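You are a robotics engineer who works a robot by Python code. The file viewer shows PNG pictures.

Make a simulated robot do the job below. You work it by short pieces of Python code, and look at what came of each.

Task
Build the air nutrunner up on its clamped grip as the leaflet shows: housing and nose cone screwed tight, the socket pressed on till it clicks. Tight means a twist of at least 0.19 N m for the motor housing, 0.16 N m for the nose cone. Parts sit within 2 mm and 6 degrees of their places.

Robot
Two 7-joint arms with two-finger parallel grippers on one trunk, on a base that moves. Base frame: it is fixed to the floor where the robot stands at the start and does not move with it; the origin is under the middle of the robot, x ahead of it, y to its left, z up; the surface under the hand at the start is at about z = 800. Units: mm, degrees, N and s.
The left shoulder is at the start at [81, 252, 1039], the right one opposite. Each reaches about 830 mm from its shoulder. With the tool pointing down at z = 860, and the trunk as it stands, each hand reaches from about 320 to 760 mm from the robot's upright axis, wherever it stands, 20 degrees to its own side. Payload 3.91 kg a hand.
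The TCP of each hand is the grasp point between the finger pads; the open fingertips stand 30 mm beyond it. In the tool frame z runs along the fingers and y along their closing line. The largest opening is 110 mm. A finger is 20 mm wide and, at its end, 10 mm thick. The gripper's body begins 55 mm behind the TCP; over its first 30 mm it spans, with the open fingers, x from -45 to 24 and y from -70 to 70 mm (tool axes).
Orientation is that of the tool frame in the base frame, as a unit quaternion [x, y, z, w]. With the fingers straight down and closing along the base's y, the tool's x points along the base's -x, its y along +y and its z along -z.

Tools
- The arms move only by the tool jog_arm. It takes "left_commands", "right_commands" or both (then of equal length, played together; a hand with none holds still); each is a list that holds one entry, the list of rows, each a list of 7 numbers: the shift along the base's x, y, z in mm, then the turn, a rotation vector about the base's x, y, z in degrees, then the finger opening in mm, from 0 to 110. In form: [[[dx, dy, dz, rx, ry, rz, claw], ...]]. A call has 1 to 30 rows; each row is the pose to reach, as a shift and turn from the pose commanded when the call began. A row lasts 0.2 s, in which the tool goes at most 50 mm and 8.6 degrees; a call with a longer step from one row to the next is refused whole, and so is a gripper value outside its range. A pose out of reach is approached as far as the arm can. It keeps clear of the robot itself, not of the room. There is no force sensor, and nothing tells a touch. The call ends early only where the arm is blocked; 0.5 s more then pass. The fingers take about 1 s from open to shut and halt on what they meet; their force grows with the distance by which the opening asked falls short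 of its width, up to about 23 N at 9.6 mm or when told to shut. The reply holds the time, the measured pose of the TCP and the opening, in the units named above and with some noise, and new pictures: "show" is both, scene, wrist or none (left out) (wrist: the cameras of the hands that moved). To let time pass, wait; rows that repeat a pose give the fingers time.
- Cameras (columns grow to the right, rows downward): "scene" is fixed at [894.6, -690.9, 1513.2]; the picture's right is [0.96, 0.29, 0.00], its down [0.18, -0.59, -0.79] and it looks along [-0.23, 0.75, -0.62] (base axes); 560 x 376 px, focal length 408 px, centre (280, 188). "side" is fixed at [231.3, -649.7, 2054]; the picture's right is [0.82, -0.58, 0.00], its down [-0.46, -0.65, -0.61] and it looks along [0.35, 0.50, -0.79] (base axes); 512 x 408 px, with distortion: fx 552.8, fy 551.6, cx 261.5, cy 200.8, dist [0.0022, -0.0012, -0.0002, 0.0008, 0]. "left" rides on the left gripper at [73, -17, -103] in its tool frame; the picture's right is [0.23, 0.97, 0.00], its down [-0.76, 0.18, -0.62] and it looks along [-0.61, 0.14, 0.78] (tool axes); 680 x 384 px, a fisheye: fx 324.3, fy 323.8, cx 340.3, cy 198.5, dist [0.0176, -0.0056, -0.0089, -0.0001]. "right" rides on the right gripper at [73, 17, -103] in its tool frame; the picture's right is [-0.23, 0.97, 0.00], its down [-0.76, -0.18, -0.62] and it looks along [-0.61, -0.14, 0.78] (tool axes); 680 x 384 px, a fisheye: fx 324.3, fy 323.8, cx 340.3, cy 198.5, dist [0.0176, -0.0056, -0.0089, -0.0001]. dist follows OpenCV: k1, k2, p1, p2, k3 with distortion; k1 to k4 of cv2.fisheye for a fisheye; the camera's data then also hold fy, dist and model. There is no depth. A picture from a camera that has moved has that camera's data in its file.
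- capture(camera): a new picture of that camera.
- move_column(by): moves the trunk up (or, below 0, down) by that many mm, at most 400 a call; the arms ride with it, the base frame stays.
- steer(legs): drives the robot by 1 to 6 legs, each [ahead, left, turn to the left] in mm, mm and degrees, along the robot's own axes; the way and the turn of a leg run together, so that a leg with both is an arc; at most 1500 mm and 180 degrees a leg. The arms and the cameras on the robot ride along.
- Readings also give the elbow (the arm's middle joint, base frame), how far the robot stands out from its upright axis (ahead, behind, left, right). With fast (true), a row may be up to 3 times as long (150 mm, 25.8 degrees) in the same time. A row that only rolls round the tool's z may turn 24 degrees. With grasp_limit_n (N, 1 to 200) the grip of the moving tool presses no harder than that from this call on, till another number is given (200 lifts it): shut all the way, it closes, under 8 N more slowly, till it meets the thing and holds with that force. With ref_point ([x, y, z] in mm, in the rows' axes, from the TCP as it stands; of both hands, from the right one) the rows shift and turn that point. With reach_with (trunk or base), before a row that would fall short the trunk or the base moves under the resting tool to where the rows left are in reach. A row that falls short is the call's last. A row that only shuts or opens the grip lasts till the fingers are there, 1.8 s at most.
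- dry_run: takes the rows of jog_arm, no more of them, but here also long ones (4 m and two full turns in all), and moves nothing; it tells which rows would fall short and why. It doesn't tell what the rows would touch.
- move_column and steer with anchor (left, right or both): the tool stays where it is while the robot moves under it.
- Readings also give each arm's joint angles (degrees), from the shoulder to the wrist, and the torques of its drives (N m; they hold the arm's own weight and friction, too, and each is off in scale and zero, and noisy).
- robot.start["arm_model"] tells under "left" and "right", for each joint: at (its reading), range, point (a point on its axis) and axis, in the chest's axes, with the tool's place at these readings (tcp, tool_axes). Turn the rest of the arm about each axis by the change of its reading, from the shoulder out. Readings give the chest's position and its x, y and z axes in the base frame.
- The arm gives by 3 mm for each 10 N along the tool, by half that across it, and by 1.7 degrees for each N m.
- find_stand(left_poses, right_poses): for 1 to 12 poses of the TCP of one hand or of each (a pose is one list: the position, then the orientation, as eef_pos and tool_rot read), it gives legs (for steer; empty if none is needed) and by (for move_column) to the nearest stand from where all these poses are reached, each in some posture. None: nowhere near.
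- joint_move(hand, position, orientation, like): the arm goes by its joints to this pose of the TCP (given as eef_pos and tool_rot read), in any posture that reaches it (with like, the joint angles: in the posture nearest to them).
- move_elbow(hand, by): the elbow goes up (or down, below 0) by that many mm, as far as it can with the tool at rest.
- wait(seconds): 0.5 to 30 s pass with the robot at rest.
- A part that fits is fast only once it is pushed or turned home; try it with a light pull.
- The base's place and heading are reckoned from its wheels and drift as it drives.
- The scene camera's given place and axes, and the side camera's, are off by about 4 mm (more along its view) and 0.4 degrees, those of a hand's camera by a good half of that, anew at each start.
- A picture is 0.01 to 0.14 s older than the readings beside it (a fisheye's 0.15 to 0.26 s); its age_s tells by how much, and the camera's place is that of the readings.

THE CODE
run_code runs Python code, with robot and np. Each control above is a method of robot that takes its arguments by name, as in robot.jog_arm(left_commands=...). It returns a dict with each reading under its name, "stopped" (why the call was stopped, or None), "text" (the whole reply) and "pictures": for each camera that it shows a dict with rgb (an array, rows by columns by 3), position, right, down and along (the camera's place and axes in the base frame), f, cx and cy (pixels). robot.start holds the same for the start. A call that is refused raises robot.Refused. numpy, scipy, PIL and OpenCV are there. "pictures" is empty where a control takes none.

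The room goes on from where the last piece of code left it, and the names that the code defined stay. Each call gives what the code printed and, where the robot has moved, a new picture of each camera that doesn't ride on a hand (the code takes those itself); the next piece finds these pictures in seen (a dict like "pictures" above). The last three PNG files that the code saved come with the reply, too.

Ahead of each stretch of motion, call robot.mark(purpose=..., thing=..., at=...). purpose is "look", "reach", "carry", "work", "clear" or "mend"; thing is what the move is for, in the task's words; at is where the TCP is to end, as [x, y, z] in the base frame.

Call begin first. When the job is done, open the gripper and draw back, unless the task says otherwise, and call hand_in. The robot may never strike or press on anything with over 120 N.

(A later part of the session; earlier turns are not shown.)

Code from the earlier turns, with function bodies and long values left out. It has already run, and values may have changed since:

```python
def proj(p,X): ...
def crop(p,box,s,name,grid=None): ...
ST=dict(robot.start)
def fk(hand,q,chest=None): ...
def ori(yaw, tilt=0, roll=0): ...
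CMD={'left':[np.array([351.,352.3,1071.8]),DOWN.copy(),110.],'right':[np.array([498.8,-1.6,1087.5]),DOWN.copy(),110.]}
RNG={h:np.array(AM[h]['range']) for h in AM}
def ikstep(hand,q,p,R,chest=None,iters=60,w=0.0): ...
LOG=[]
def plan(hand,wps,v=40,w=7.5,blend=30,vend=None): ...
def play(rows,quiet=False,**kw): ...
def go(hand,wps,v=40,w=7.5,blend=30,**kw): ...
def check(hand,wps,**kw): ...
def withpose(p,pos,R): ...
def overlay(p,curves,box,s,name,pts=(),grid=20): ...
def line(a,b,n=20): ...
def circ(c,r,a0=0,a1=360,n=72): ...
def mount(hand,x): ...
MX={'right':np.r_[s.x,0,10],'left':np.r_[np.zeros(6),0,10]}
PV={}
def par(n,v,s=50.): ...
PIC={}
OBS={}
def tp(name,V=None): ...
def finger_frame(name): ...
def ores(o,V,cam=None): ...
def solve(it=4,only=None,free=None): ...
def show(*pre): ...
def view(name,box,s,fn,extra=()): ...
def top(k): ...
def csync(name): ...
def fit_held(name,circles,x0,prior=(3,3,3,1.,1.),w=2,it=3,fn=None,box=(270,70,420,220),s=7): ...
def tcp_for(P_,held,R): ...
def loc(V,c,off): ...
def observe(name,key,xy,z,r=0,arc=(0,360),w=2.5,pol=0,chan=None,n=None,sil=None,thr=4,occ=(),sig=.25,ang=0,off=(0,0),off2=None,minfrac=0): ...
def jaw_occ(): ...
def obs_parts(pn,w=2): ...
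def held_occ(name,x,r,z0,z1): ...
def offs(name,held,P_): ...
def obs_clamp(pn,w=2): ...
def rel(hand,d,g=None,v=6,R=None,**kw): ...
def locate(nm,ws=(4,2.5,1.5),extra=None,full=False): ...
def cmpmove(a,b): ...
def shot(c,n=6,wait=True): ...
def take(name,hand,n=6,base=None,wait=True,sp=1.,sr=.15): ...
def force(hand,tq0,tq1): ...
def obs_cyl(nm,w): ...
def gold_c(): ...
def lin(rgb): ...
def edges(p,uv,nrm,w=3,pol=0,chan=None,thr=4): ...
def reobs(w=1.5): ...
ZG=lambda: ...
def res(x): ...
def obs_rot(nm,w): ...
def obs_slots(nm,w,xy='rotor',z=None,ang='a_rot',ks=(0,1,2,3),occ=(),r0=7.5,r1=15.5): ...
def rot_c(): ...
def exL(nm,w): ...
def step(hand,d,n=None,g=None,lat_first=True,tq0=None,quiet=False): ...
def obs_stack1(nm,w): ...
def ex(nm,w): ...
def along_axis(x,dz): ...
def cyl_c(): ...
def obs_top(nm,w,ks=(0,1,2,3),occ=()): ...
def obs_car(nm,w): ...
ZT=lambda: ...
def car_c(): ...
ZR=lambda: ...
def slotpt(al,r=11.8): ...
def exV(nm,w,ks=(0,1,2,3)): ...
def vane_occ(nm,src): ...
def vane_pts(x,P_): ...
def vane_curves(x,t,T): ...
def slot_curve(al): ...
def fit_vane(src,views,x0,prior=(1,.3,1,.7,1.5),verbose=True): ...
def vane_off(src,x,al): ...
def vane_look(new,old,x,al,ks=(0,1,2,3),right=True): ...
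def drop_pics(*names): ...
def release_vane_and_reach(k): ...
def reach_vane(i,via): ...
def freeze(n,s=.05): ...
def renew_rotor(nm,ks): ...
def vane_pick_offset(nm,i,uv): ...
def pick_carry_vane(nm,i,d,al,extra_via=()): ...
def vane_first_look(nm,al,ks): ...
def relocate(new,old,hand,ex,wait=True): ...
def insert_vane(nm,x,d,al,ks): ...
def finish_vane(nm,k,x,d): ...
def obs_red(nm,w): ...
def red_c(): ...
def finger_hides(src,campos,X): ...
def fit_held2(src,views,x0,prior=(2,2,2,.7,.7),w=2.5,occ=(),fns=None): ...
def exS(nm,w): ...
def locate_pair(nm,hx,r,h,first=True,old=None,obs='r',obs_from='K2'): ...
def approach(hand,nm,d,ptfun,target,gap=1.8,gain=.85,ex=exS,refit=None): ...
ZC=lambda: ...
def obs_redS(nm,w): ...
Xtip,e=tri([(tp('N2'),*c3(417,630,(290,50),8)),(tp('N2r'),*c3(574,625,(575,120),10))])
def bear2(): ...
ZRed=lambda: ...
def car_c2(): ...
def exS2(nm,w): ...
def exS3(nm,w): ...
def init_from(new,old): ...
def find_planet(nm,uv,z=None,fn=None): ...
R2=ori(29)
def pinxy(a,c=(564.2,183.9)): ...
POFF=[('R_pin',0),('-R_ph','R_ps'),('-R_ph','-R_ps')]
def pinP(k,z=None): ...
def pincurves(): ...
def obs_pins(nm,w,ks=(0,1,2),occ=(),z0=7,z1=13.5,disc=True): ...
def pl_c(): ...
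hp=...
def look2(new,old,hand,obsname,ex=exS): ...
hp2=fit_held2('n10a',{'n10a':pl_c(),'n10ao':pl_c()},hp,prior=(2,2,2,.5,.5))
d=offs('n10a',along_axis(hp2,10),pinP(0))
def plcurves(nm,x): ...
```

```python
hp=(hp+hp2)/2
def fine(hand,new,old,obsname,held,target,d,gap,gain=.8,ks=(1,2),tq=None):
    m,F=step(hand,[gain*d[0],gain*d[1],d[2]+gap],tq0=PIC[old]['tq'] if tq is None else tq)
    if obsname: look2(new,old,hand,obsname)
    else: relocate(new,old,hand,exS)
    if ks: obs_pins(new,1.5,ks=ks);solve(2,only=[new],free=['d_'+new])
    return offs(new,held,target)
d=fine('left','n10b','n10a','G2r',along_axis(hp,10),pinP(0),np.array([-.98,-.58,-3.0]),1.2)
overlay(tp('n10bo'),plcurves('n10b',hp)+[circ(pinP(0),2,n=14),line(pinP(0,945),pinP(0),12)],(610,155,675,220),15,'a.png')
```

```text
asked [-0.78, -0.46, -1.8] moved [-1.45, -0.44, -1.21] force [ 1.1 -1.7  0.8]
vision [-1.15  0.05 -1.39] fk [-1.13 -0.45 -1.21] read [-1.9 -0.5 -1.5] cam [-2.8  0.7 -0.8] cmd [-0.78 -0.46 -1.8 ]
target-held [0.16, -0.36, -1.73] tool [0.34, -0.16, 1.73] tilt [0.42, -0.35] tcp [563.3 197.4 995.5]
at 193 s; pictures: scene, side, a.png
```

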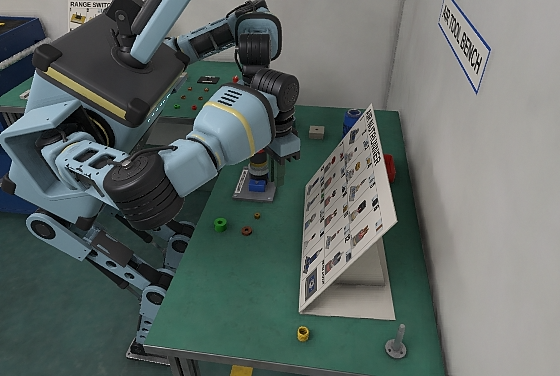

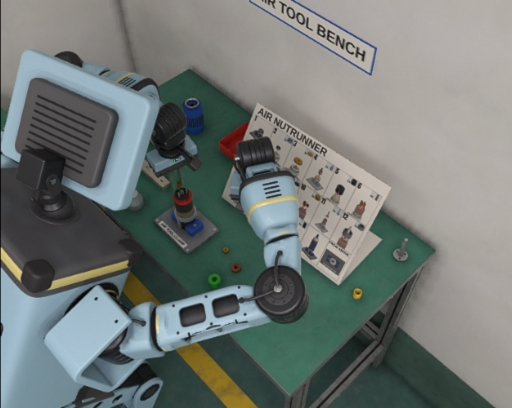

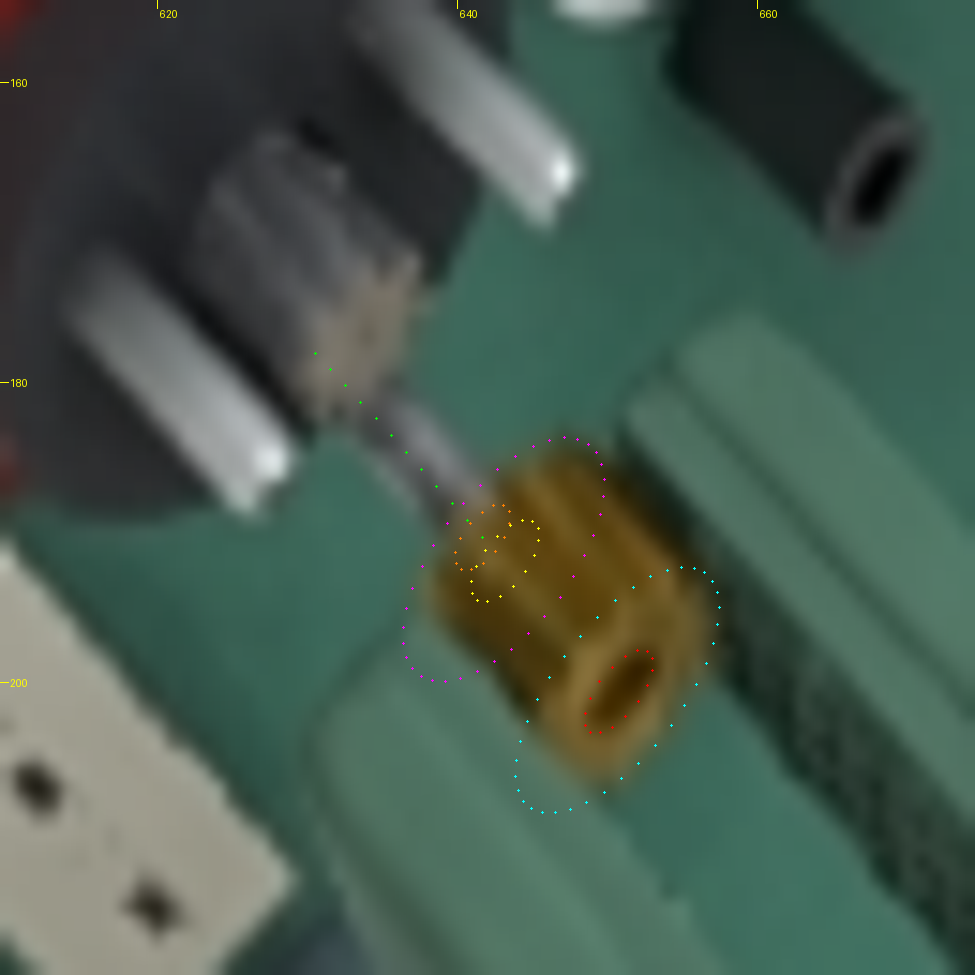

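```python
tq=PIC['n10b']['tq']
d=fine('left','n10c','n10b','G2r',along_axis(hp,10),pinP(0),np.array([.1,-.25,-1.7]),-4.5)
hp3=fit_held2('n10c',{'n10c':pl_c(),'n10co':pl_c()},hp,prior=(2,2,2,.5,.5))
overlay(tp('n10co'),plcurves('n10c',hp)+[circ(pinP(0),2,n=14),line(pinP(0,945),pinP(0),12)],(605,150,670,215),15,'a.png')
overlay(tp('n10c'),plcurves('n10c',hp)[:1]+pincurves()[2:],(305,80,395,180),10,'b.png')
```

```text
asked [0.08, -0.2, -6.2] moved [0.19, 0.36, -5.96] force [ 0.8 -0.6 -1. ]
vision [ 0.05 -0.11 -5.74] fk [ 0.19  0.36 -5.96] read [ 0.4  0.2 -7. ] cam [ 0.6 -1.3 -5.2] cmd [ 0.08 -0.2  -6.2 ]
target-held [0.13, 0.01, 3.9] tool [-0.01, -0.15, -3.9] tilt [0.4, -0.16] tcp [563.3 196.9 989.8]
held [1.04, 0.05, 23.65, 0.01, 0.08] [('n10c', 12, 0.08), ('n10co', 8, -0.03)]
at 195 s; pictures: scene, side, a.png, b.png
```

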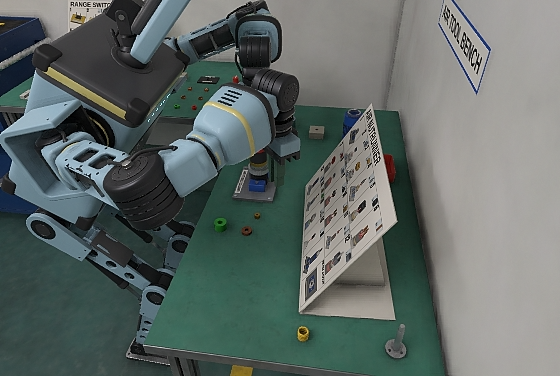

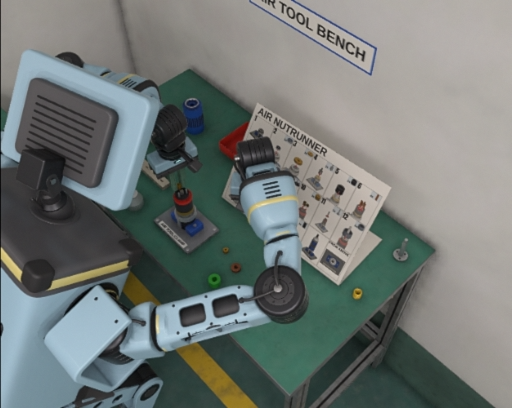

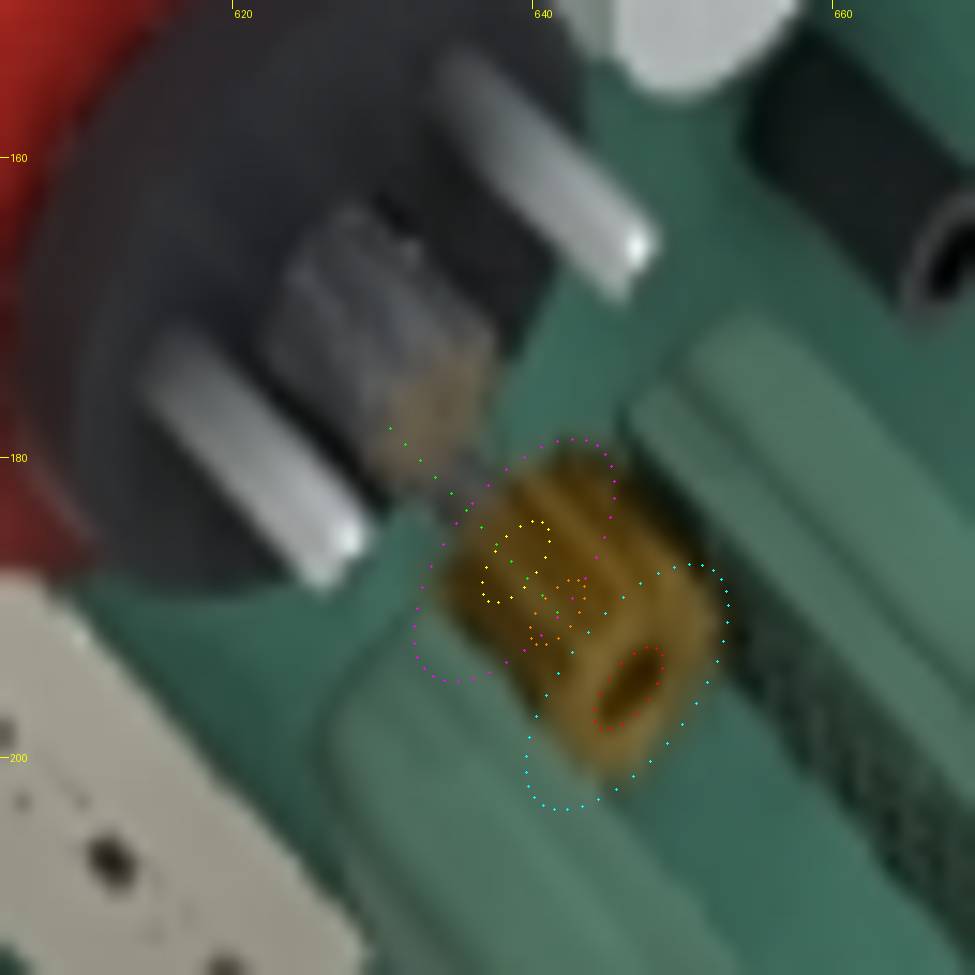

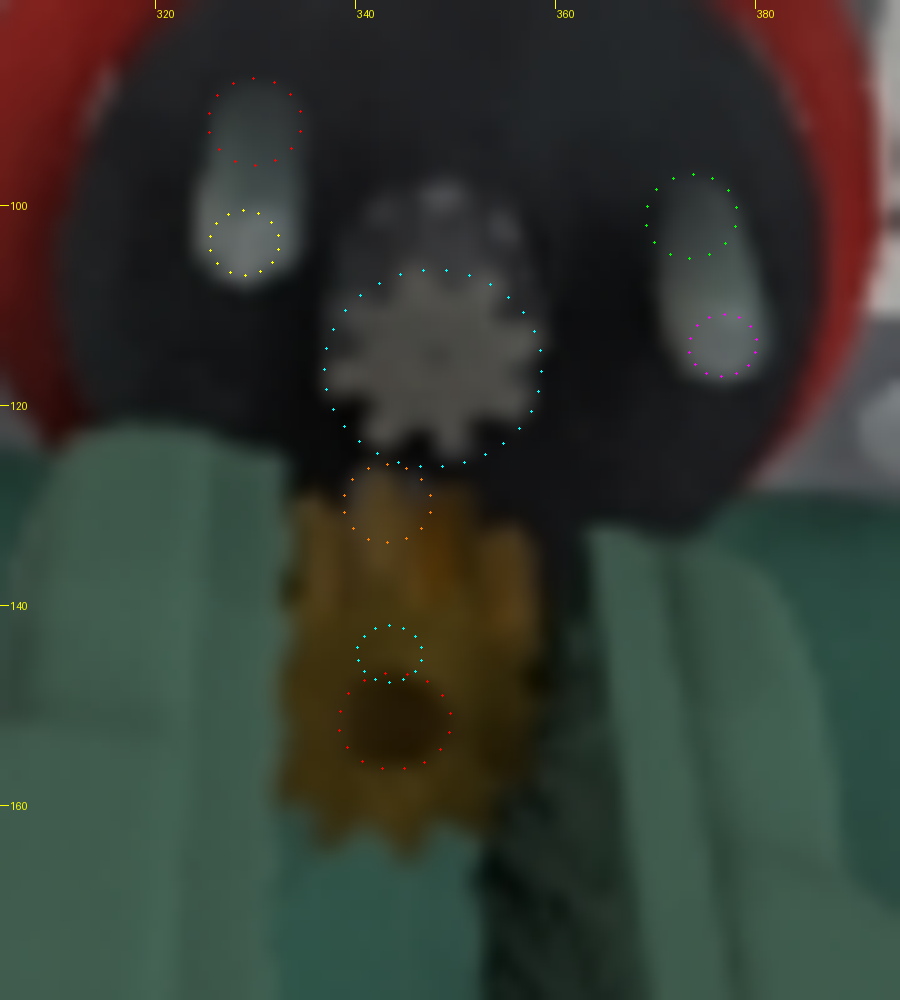

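```python
m,F=step('left',[.1,0,-10.7],tq0=tq)
def release_up(hand,thing,g,dz):
    c,Rr,g0=CMD[hand]
    robot.mark(purpose='clear',thing=thing,at=(c+[0,0,dz]).round(1).tolist())
    rows=[(c,Rr,(g0+g)/2+2),(c,Rr,g)]+[(c+[0,0,dz*f],Rr,g) for f in ((.22,.62,1) if dz<40 else (.12,.4,.75,1))]
    play({hand:rows})
if F[2]<3.5:
    release_up('left','planet gear',22,22)
look2('n10d','n10c','left','G2r')
ZK=lambda: ZG()+PV['h_carS'][0]
overlay(tp('n10do'),pincurves()[2:5]+[circ(pinP(0,ZK()+10),7.4)],(600,140,670,210),14,'a.png')
overlay(tp('n10d'),pincurves()[2:5]+[circ(pinP(0,ZK()+10),7.4)],(305,70,395,170),10,'b.png')
```

```text
asked [0.1, 0.0, -10.7] moved [-0.51, -0.54, -11.08] force [ 0.2  1.  -0.6]
left t 197.9 pos [564.5 196.2 999.8] meas-cmd [2.01, -3.93, -1.35] drot [-0.33, -0.16, -0.13] open 22.6 q [146.0, 15.0, -90.0, 100.0, -68.0, 92.0, -16.0]
vision [ 0.08 -0.63 11.02] fk [ 0.23 -1.18 11.87] read [ 0.1 -1.7 12.6] cam [ 1.2 -0.4 10.4] cmd [ 0.1  0.  11.3]
at 198 s; pictures: scene, side, a.png, b.png
```

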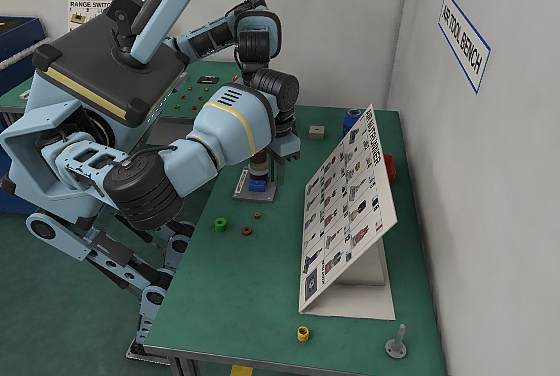

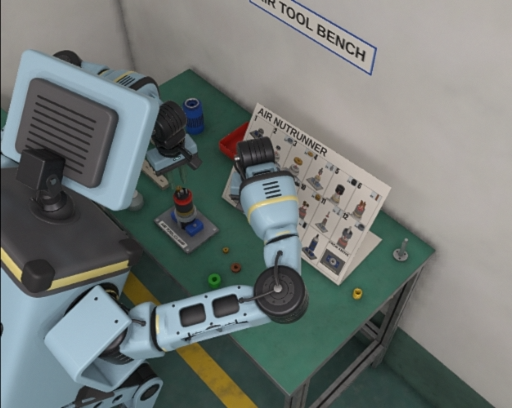

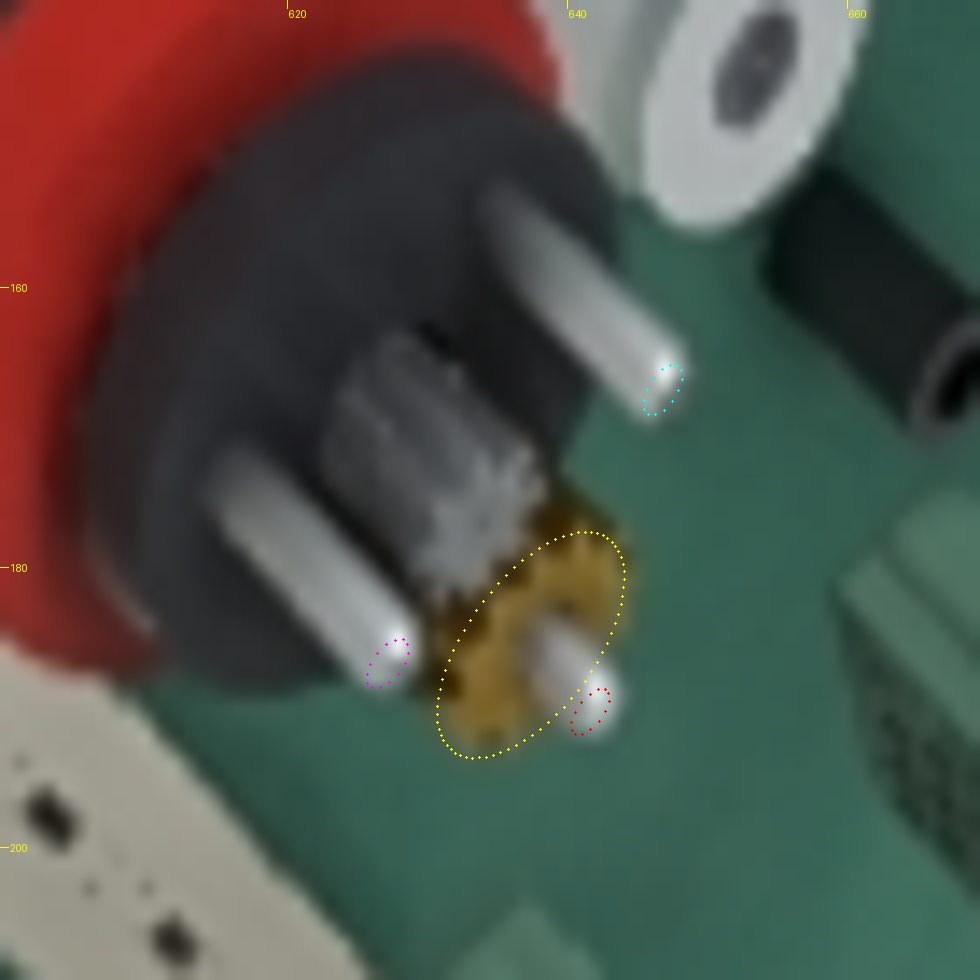

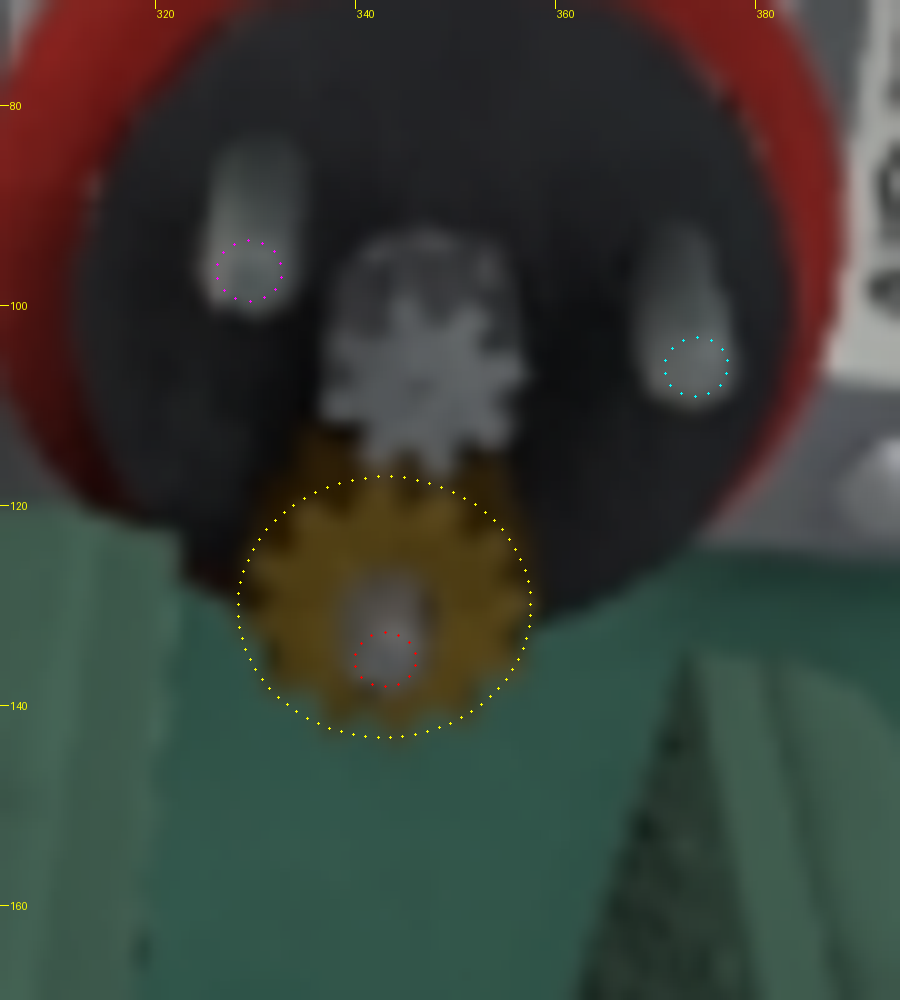

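```python
def fk_at(hand,entry):
    ch=None
    try: return fk(hand,entry[hand+'_joint angles'])[0]
    except Exception as e: print(e)
ent=[e for e in LOG if abs(e['time']-186.5)<.15][0]
zg=finger_frame('G1r')[0]+(fk_at('right',ent)-PIC['G1r']['fk'][0]);print('grasp tcp',zg,'planet in tool',(np.r_[PV['pl2'],PV['zt'][0]+10.8]-zg)@R2)
x0=(np.r_[PV['pl2'],PV['zt'][0]+10.8]-zg)@R2
hq=fit_held('G2r',pl_c(),x0,prior=(1,1,.15,.01,.01),fn='a.png',box=(315,115,370,185),s=14)
csync('G2r');csync('n10d')
Rp1=ori(PV['a_car'][0]+120-180)
hov=tcp_for(pinP(1)+[0,0,7],along_axis(hq,10),Rp1)
OBL=np.array([505,382,995.])
Lw=[((560,240,1010),ori(72),30),(OBL,ori(0),50)]
Rw=[(hov+[30,-50,3],ori(35),None),(hov,Rp1,None)]
check('left',Lw);check('right',Rw)
Lr=plan('left',Lw);Rr=[tuple(CMD['right'])]*7+plan('right',Rw);print(len(Lr),len(Rr),hov)
mp,mR=mount('left',MX['left']);qq=withpose(PIC['n10d'],OBL+ori(0)@mp,ori(0)@mR);print(proj(qq,np.array([pinP(1),pinP(1)+[0,0,40],[564,184,810]])))
for i in range(0,len(Rr),2): print(i,Lr[min(i,len(Lr)-1)][0].round(0),Rr[i][0].round(0))
```

```text
grasp tcp [636.3  85.9 834.3] planet in tool [-3.8 -0.1 24. ]
held [-2.33, 0.19, 24.03, -0.0, 0.0] [(14, 0.09)]
13 rows; every row is in reach
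7 rows; right hand would fall short: row 4, 5, 6, 7 (row 4: the arm would meet the other arm; short by 21.0 mm and 2.0 degrees; the last pose is in reach with the trunk moved by 200.0 mm; with reach_with the robot looks for a place from which the rows are in reach)
13 14 [ 550.8  176.1 1001.1]
[[ 33.5 157.8]
 [ -0.5 194.1]
 [138.2  88.7]]
0 [ 562.  213. 1004.] [673.   7. 991.]
2 [ 557.  247. 1009.] [673.   7. 991.]
4 [ 547.  274. 1006.] [673.   7. 991.]
6 [ 536.  302. 1003.] [673.   7. 991.]
8 [ 525.  330. 1001.] [637.  54. 996.]
10 [515. 357. 998.] [ 592.  112. 1003.]
12 [505. 382. 995.] [ 557.  165. 1002.]
at 198 s; pictures: scene, side, a.png
```

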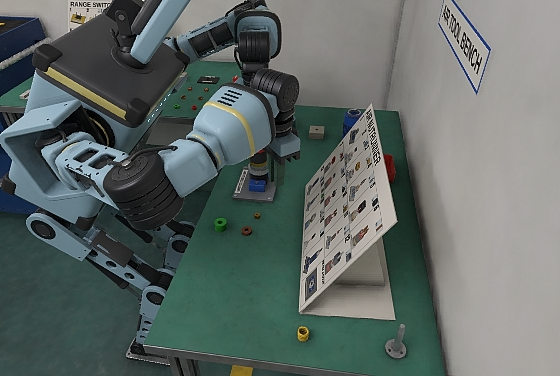

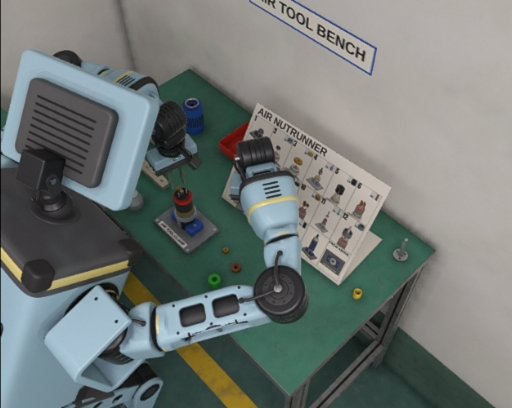

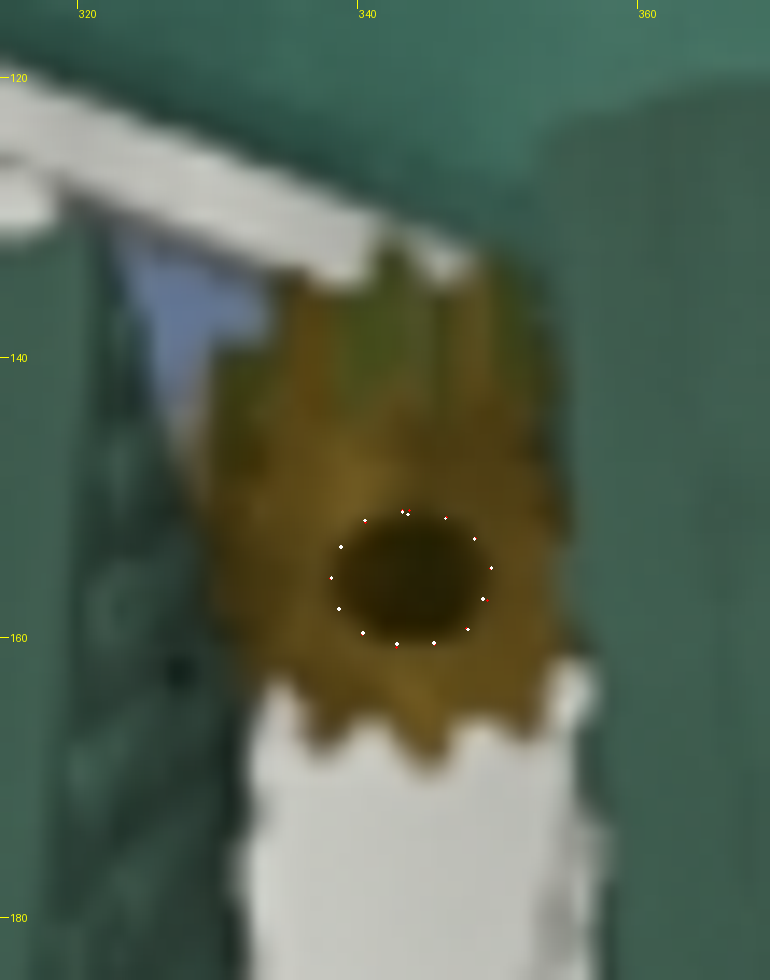

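```python
def camview(hand,p,R,X):
    mp,mR=mount(hand,MX[hand]);qq=withpose(PIC['n10d'],np.array(p)+R@mp,R@mR);uv=proj(qq,np.array(X,float));c=np.array(p)+R@mp
    dv=c-np.array(X[0]);return uv.round(0).tolist(),np.hypot(*(uv-[340,192]).T).round(0).tolist(),'az',round(np.degrees(np.arctan2(dv[1],dv[0]))),'el',round(np.degrees(np.arctan2(dv[2],np.hypot(*dv[:2])))),'dist',round(np.linalg.norm(dv))
X=[pinP(1),pinP(1)+[0,0,20],[564,184,810]]
for p,y,tl in [((660,372,1000),-25,0),((640,365,1010),-30,0),((670,350,1020),-35,0),((620,370,1000),-25,0),((680,340,1030),-38,0),((690,330,1030),-45,0)]:
    R=ori(y);q,e,m,pts=ikstep('left',np.array(ST['left_joint angles']),np.array(p,float),ori(40),None,60,0.)
    q,e,m,pts=ikstep('left',q,np.array(p,float),R,None,60,0.)
    print(p,y,camview('left',p,R,X),q.round(0),round(e,1),round(m,1))
print(RNG['left'].T)
```

```text
(660, 372, 1000) -25 ([[7.0, 70.0], [-12.0, 83.0], [130.0, 24.0]], [354.0, 369.0, 269.0], 'az', 81, 'el', 34, 'dist', 253) [ 137.   30.  -85.   84.  -79.  103. -159.] 0.0 11.8
(640, 365, 1010) -30 ([[36.0, 109.0], [18.0, 124.0], [147.0, 53.0]], [315.0, 329.0, 238.0], 'az', 86, 'el', 36, 'dist', 256) [ 137.   32.  -82.   89.  -78.  105. -160.] 0.0 10.3
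(670, 350, 1020) -35 ([[40.0, 83.0], [21.0, 95.0], [151.0, 36.0]], [320.0, 333.0, 246.0], 'az', 77, 'el', 38, 'dist', 259) [ 138.   26.  -83.   80.  -79.  105. -169.] 0.0 3.2
(620, 370, 1000) -25 ([[30.0, 119.0], [12.0, 135.0], [145.0, 59.0]], [318.0, 333.0, 236.0], 'az', 92, 'el', 34, 'dist', 249) [ 137.   35.  -83.   95.  -78.  104. -153.] 0.0 11.3
(680, 340, 1030) -38 ([[50.0, 73.0], [32.0, 84.0], [157.0, 30.0]], [313.0, 327.0, 244.0], 'az', 73, 'el', 40, 'dist', 263) [ 137.   22.  -81.   75.  -81.  107. -172.] 2.4 0.0
(690, 330, 1030) -45 ([[53.0, 87.0], [35.0, 100.0], [159.0, 39.0]], [305.0, 318.0, 237.0], 'az', 69, 'el', 40, 'dist', 266) [ 132.   19.  -72.   72.  -88.  113. -172.] 28.5 0.0
[[ -66.  -23. -147.    2. -164. -115. -172.]
 [ 170.  147.  147.  144.  164.  115.  172.]]
at 198 s; pictures: none, as the robot has not moved
```

```python
Rh=ori(47)
hov=tcp_for(pinP(1)+[2,-3,13],along_axis(hq,10),Rh)
OBL=np.array([632,366,1010.])
Lw=[((580,245,1012),ori(62),30),(OBL,ori(-29),50)]
Rw=[(hov+[30,-50,1],ori(48),None),(hov,Rh,None)]
check('left',Lw)
Lr=plan('left',Lw,w=8.3);Rr=[tuple(CMD['right'])]*9+plan('right',Rw);print(len(Lr),len(Rr),hov)
robot.mark(purpose='carry',thing='planet gear',at=hov.round(1).tolist())
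play({'left':Lr,'right':Rr})
take('n11','right');take('n11o','left',wait=False);init_from('n11','G2r');init_from('n11o','n10d')
locate('n11',ws=(5,3,2,1.5),extra=exS);locate('n11o',ws=(6,4,2.5,1.5),extra=exS);show('d_n11')
view('n11o',(0,0,260,200),4,'a.png',extra=pincurves()[2:5]+plcurves('n11',hq))
overlay(tp('n11'),pincurves()[2:]+plcurves('n11',hq)[:1],(295,70,395,180),9,'b.png')
```

```text
16 rows; every row is in reach
15 16 [ 553.3  172.6 1007.1]
left t 202.1 pos [ 632.9  368.2 1007.1] meas-cmd [0.9, 2.2, -2.9] drot [0.28, -0.31, -0.18] open 50.3 q [138.0, 33.0, -85.0, 92.0, -77.0, 103.0, -159.0]
right t 202.1 pos [ 554.9  171.6 1007.5] meas-cmd [1.61, -0.97, 0.35] drot [-0.39, 0.33, 0.03] open 12.7 q [142.0, 16.0, -84.0, 102.0, -70.0, 97.0, -129.0]
d_n11 [-0.13, 0.27, 0.25, -0.0, -0.05, 0.05] +- [0.25, 0.24, 0.24, 0.08, 0.07, 0.06]
d_n11o [-0.21, 0.65, 0.02, 0.06, -0.04, 0.06] +- [0.36, 0.27, 0.49, 0.07, 0.08, 0.07]
at 203 s; pictures: scene, side, a.png, b.png
```

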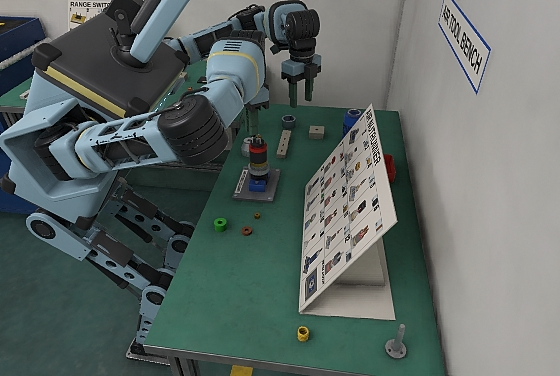

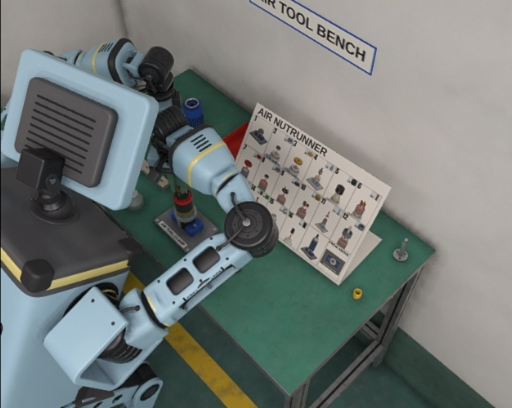

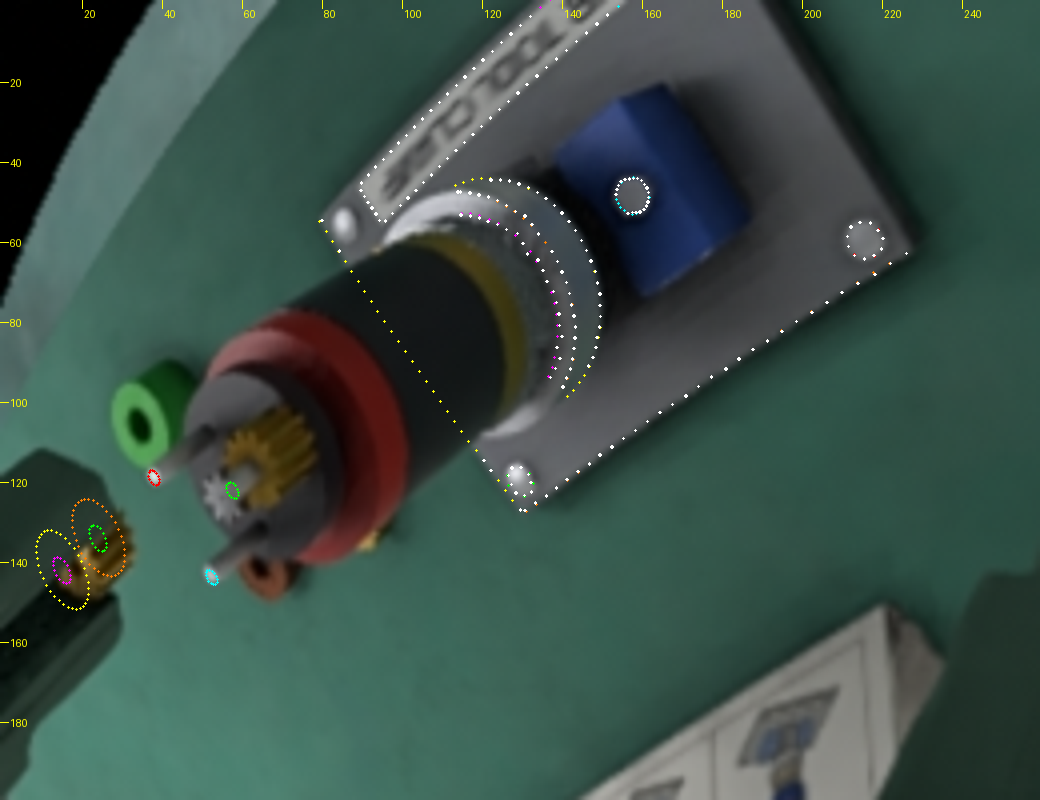

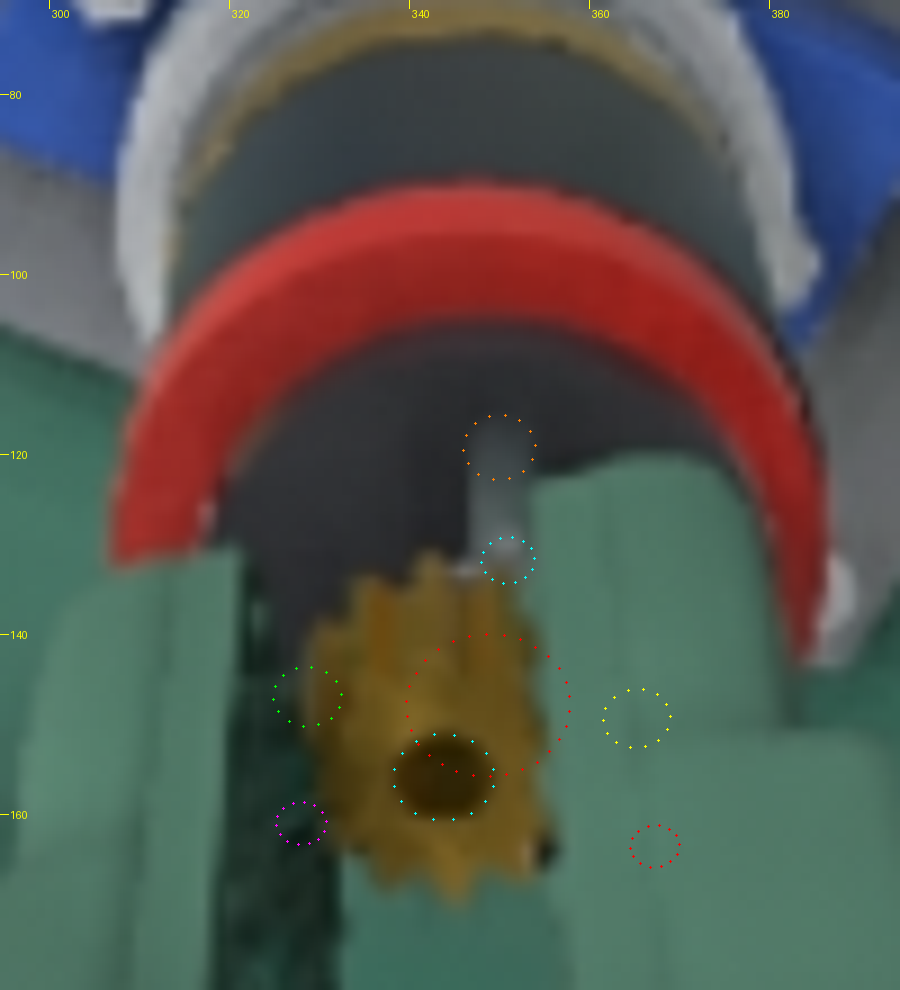

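```python
for w in (1.5,1.2):
    obs_pins('n11o',w,ks=(1,2),z0=6,disc=False);observe('n11','carSb','carS',top('grip')+('h_carS',-5.2),'r_carS',arc=(-70,70),w=w,chan=(1,-.5,0),pol=1,sig=.4)
    obs_pins('n10d',w,ks=(1,2))
    solve(2,only=['n11','n11o','n10d'],free=['d_n11','d_n11o','d_n10d','carS','a_car'])
show('carS','a_car','d_n11')
def cropg(p,box,s,fn,gain=1.6,gam=.8):
    rgb=(np.clip((p['rgb']/255.)**gam*gain,0,1)*255).astype(np.uint8);q=dict(p);q['rgb']=rgb;return q
q=cropg(tp('n11o'),None,None,None,1.5)
overlay(q,plcurves('n11',hq)+pincurves()[2:5],(0,105,60,165),17,'a.png')
crop(q,(0,105,60,165),17,'b.png',grid=10)
```

```text
carS [563.33, 183.78] +- [0.12, 0.15]
a_car [90.54] +- [0.56]
d_n11 [0.01, 0.28, 0.31, -0.01, -0.0, 0.05] +- [0.2, 0.2, 0.23, 0.06, 0.06, 0.06]
d_n11o [-0.43, 0.79, 0.21, 0.04, -0.1, 0.06] +- [0.3, 0.27, 0.49, 0.07, 0.06, 0.07]
at 203 s; pictures: a.png, b.png
```

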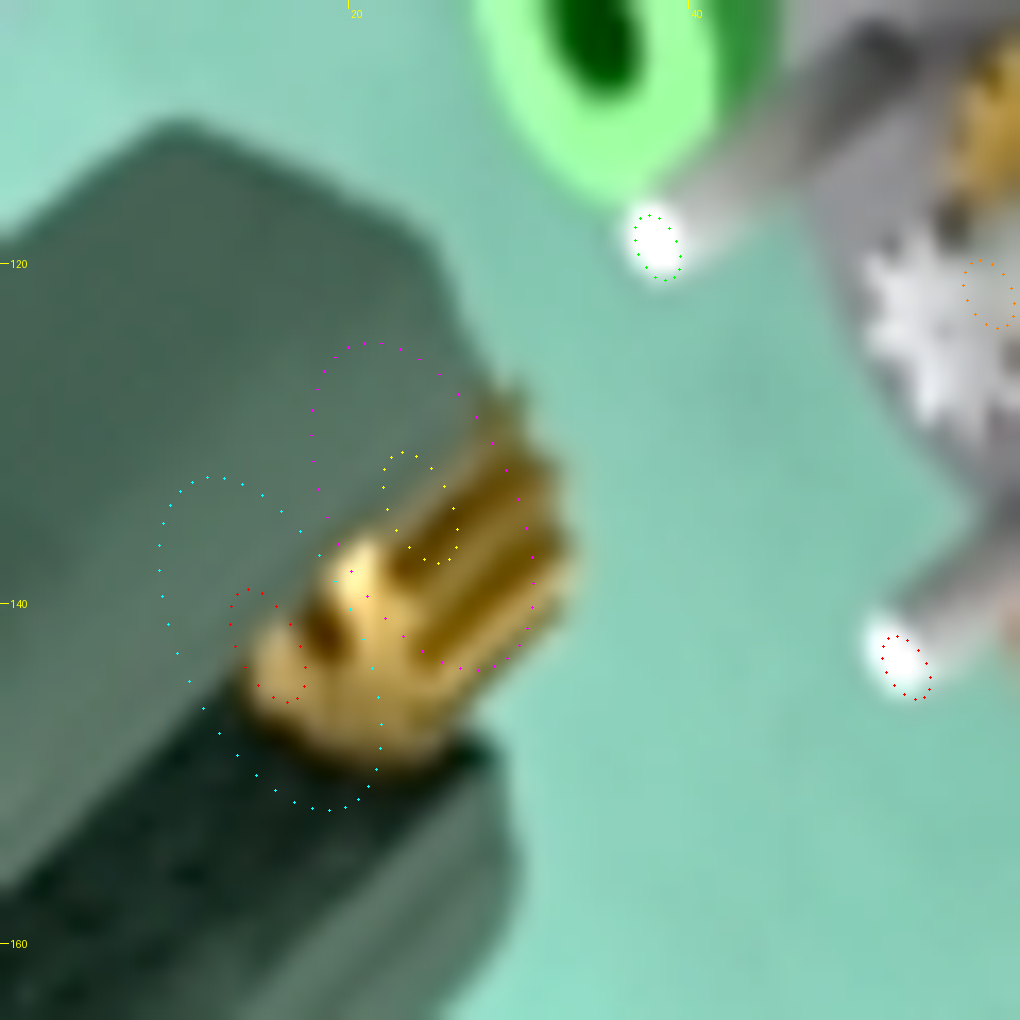

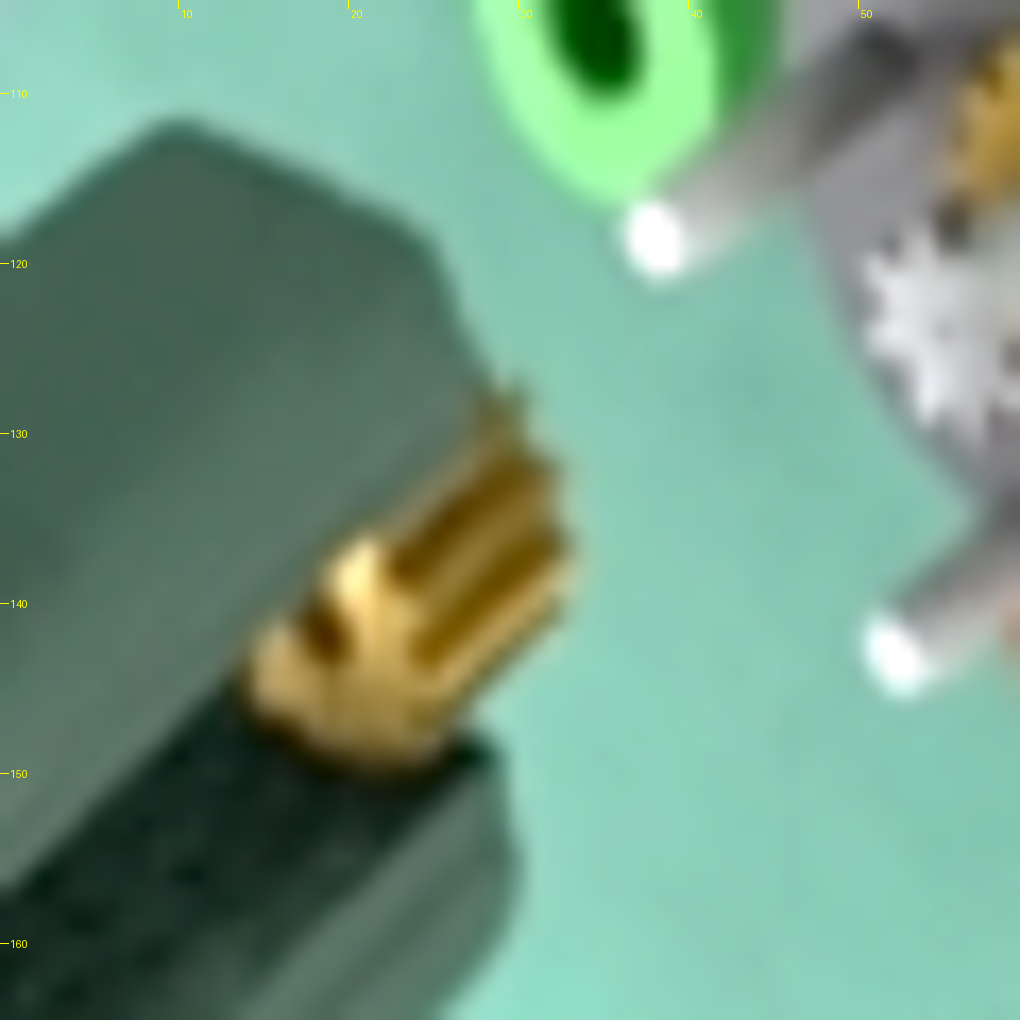

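```python
t,T=finger_frame('n11');o=PIC['n11']['o']/2
fl=[t+line(a,b,14)@T.T for a,b in [((-10,o,31.6),(10,o,31.6)),((-10,o,0),(-10,o,31.6)),((-10,-o,0),(-10,-o,31.6)),((-10,-o,31.6),(10,-o,31.6)),((-10,-o,31.6),(-10,-o-10,31.6)),((-10,o,31.6),(-10,o+10,31.6))]]
hq2=fit_held2('n11',{'n11':pl_c(),'n11o':pl_c()},[-3.6,.1,26.2],prior=(2,2,2,.5,.5),w=1.5)
overlay(q,plcurves('n11',hq2)+fl,(0,105,60,165),17,'a.png')
print(PIC['n11']['o'],MX)
```

```text
held [-3.48, -0.05, 26.1, -0.01, -0.03] [('n11', 12, -0.04), ('n11o', 4, 0.57)]
12.7 {'right': array([-2.5, -1.9,  2.9, -0.2,  0.1, -0.2,  0.6,  9.9]), 'left': array([-1.1, -2.5,  1.9, -0.3, -0.2, -0.4,  0.2,  9.6])}
at 203 s; pictures: a.png
```

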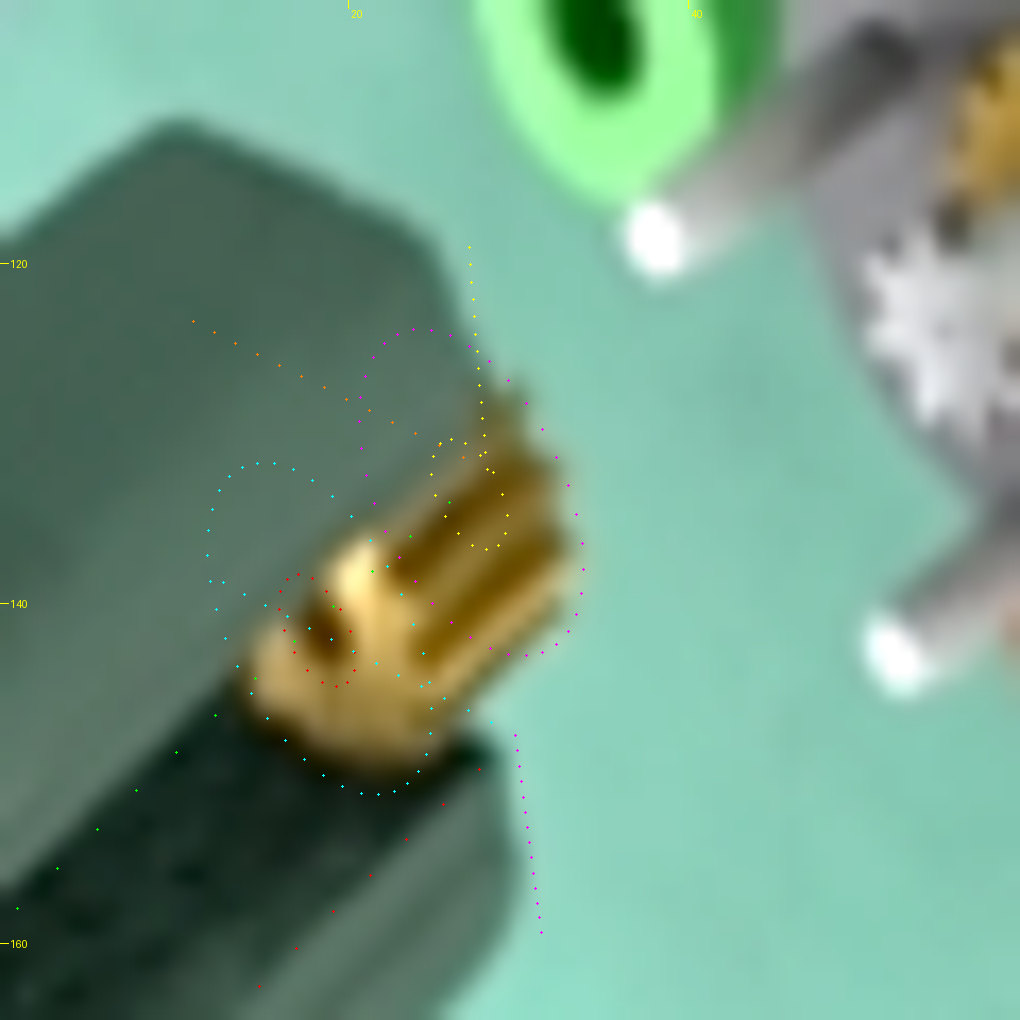

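```python
hq=hq2.copy()
csync('n11');Rp1=ori(PV['a_car'][0]-60+3)
tgt=tcp_for(pinP(1)+[0,0,3.2],along_axis(hq,10),Rp1)
go('right',[(tgt,Rp1,None)],v=5,w=5)
look2('n11a','n11','right','n11o')
d=offs('n11a',along_axis(hq,10),pinP(1))
q=cropg(tp('n11ao'),None,None,None,1.5)
overlay(q,plcurves('n11a',hq)+pincurves()[2:5],(5,95,65,155),17,'a.png')
overlay(tp('n11a'),pincurves()[2:]+plcurves('n11a',hq)[:1],(295,70,395,180),9,'b.png')
```

```text
right t 203.6 pos [551.1 175.4 997.1] meas-cmd [1.33, -0.14, -2.31] drot [-0.32, 0.26, -0.29] open 12.7 q [142.0, 16.0, -86.0, 103.0, -70.0, 95.0, -114.0]
vision [ -4.39   3.17 -10.24] fk [ -3.54   2.51 -10.77] read [-4.2  3.6 -9.9] cam [-12.   19.7  -9.7] cmd [-3.52  2.97 -7.73]
target-held [0.86, 0.41, -2.68] tool [-0.95, -0.13, 2.68] tilt [-0.12, 0.01] tcp [549.  175.1 998.9]
at 204 s; pictures: scene, side, a.png, b.png
```

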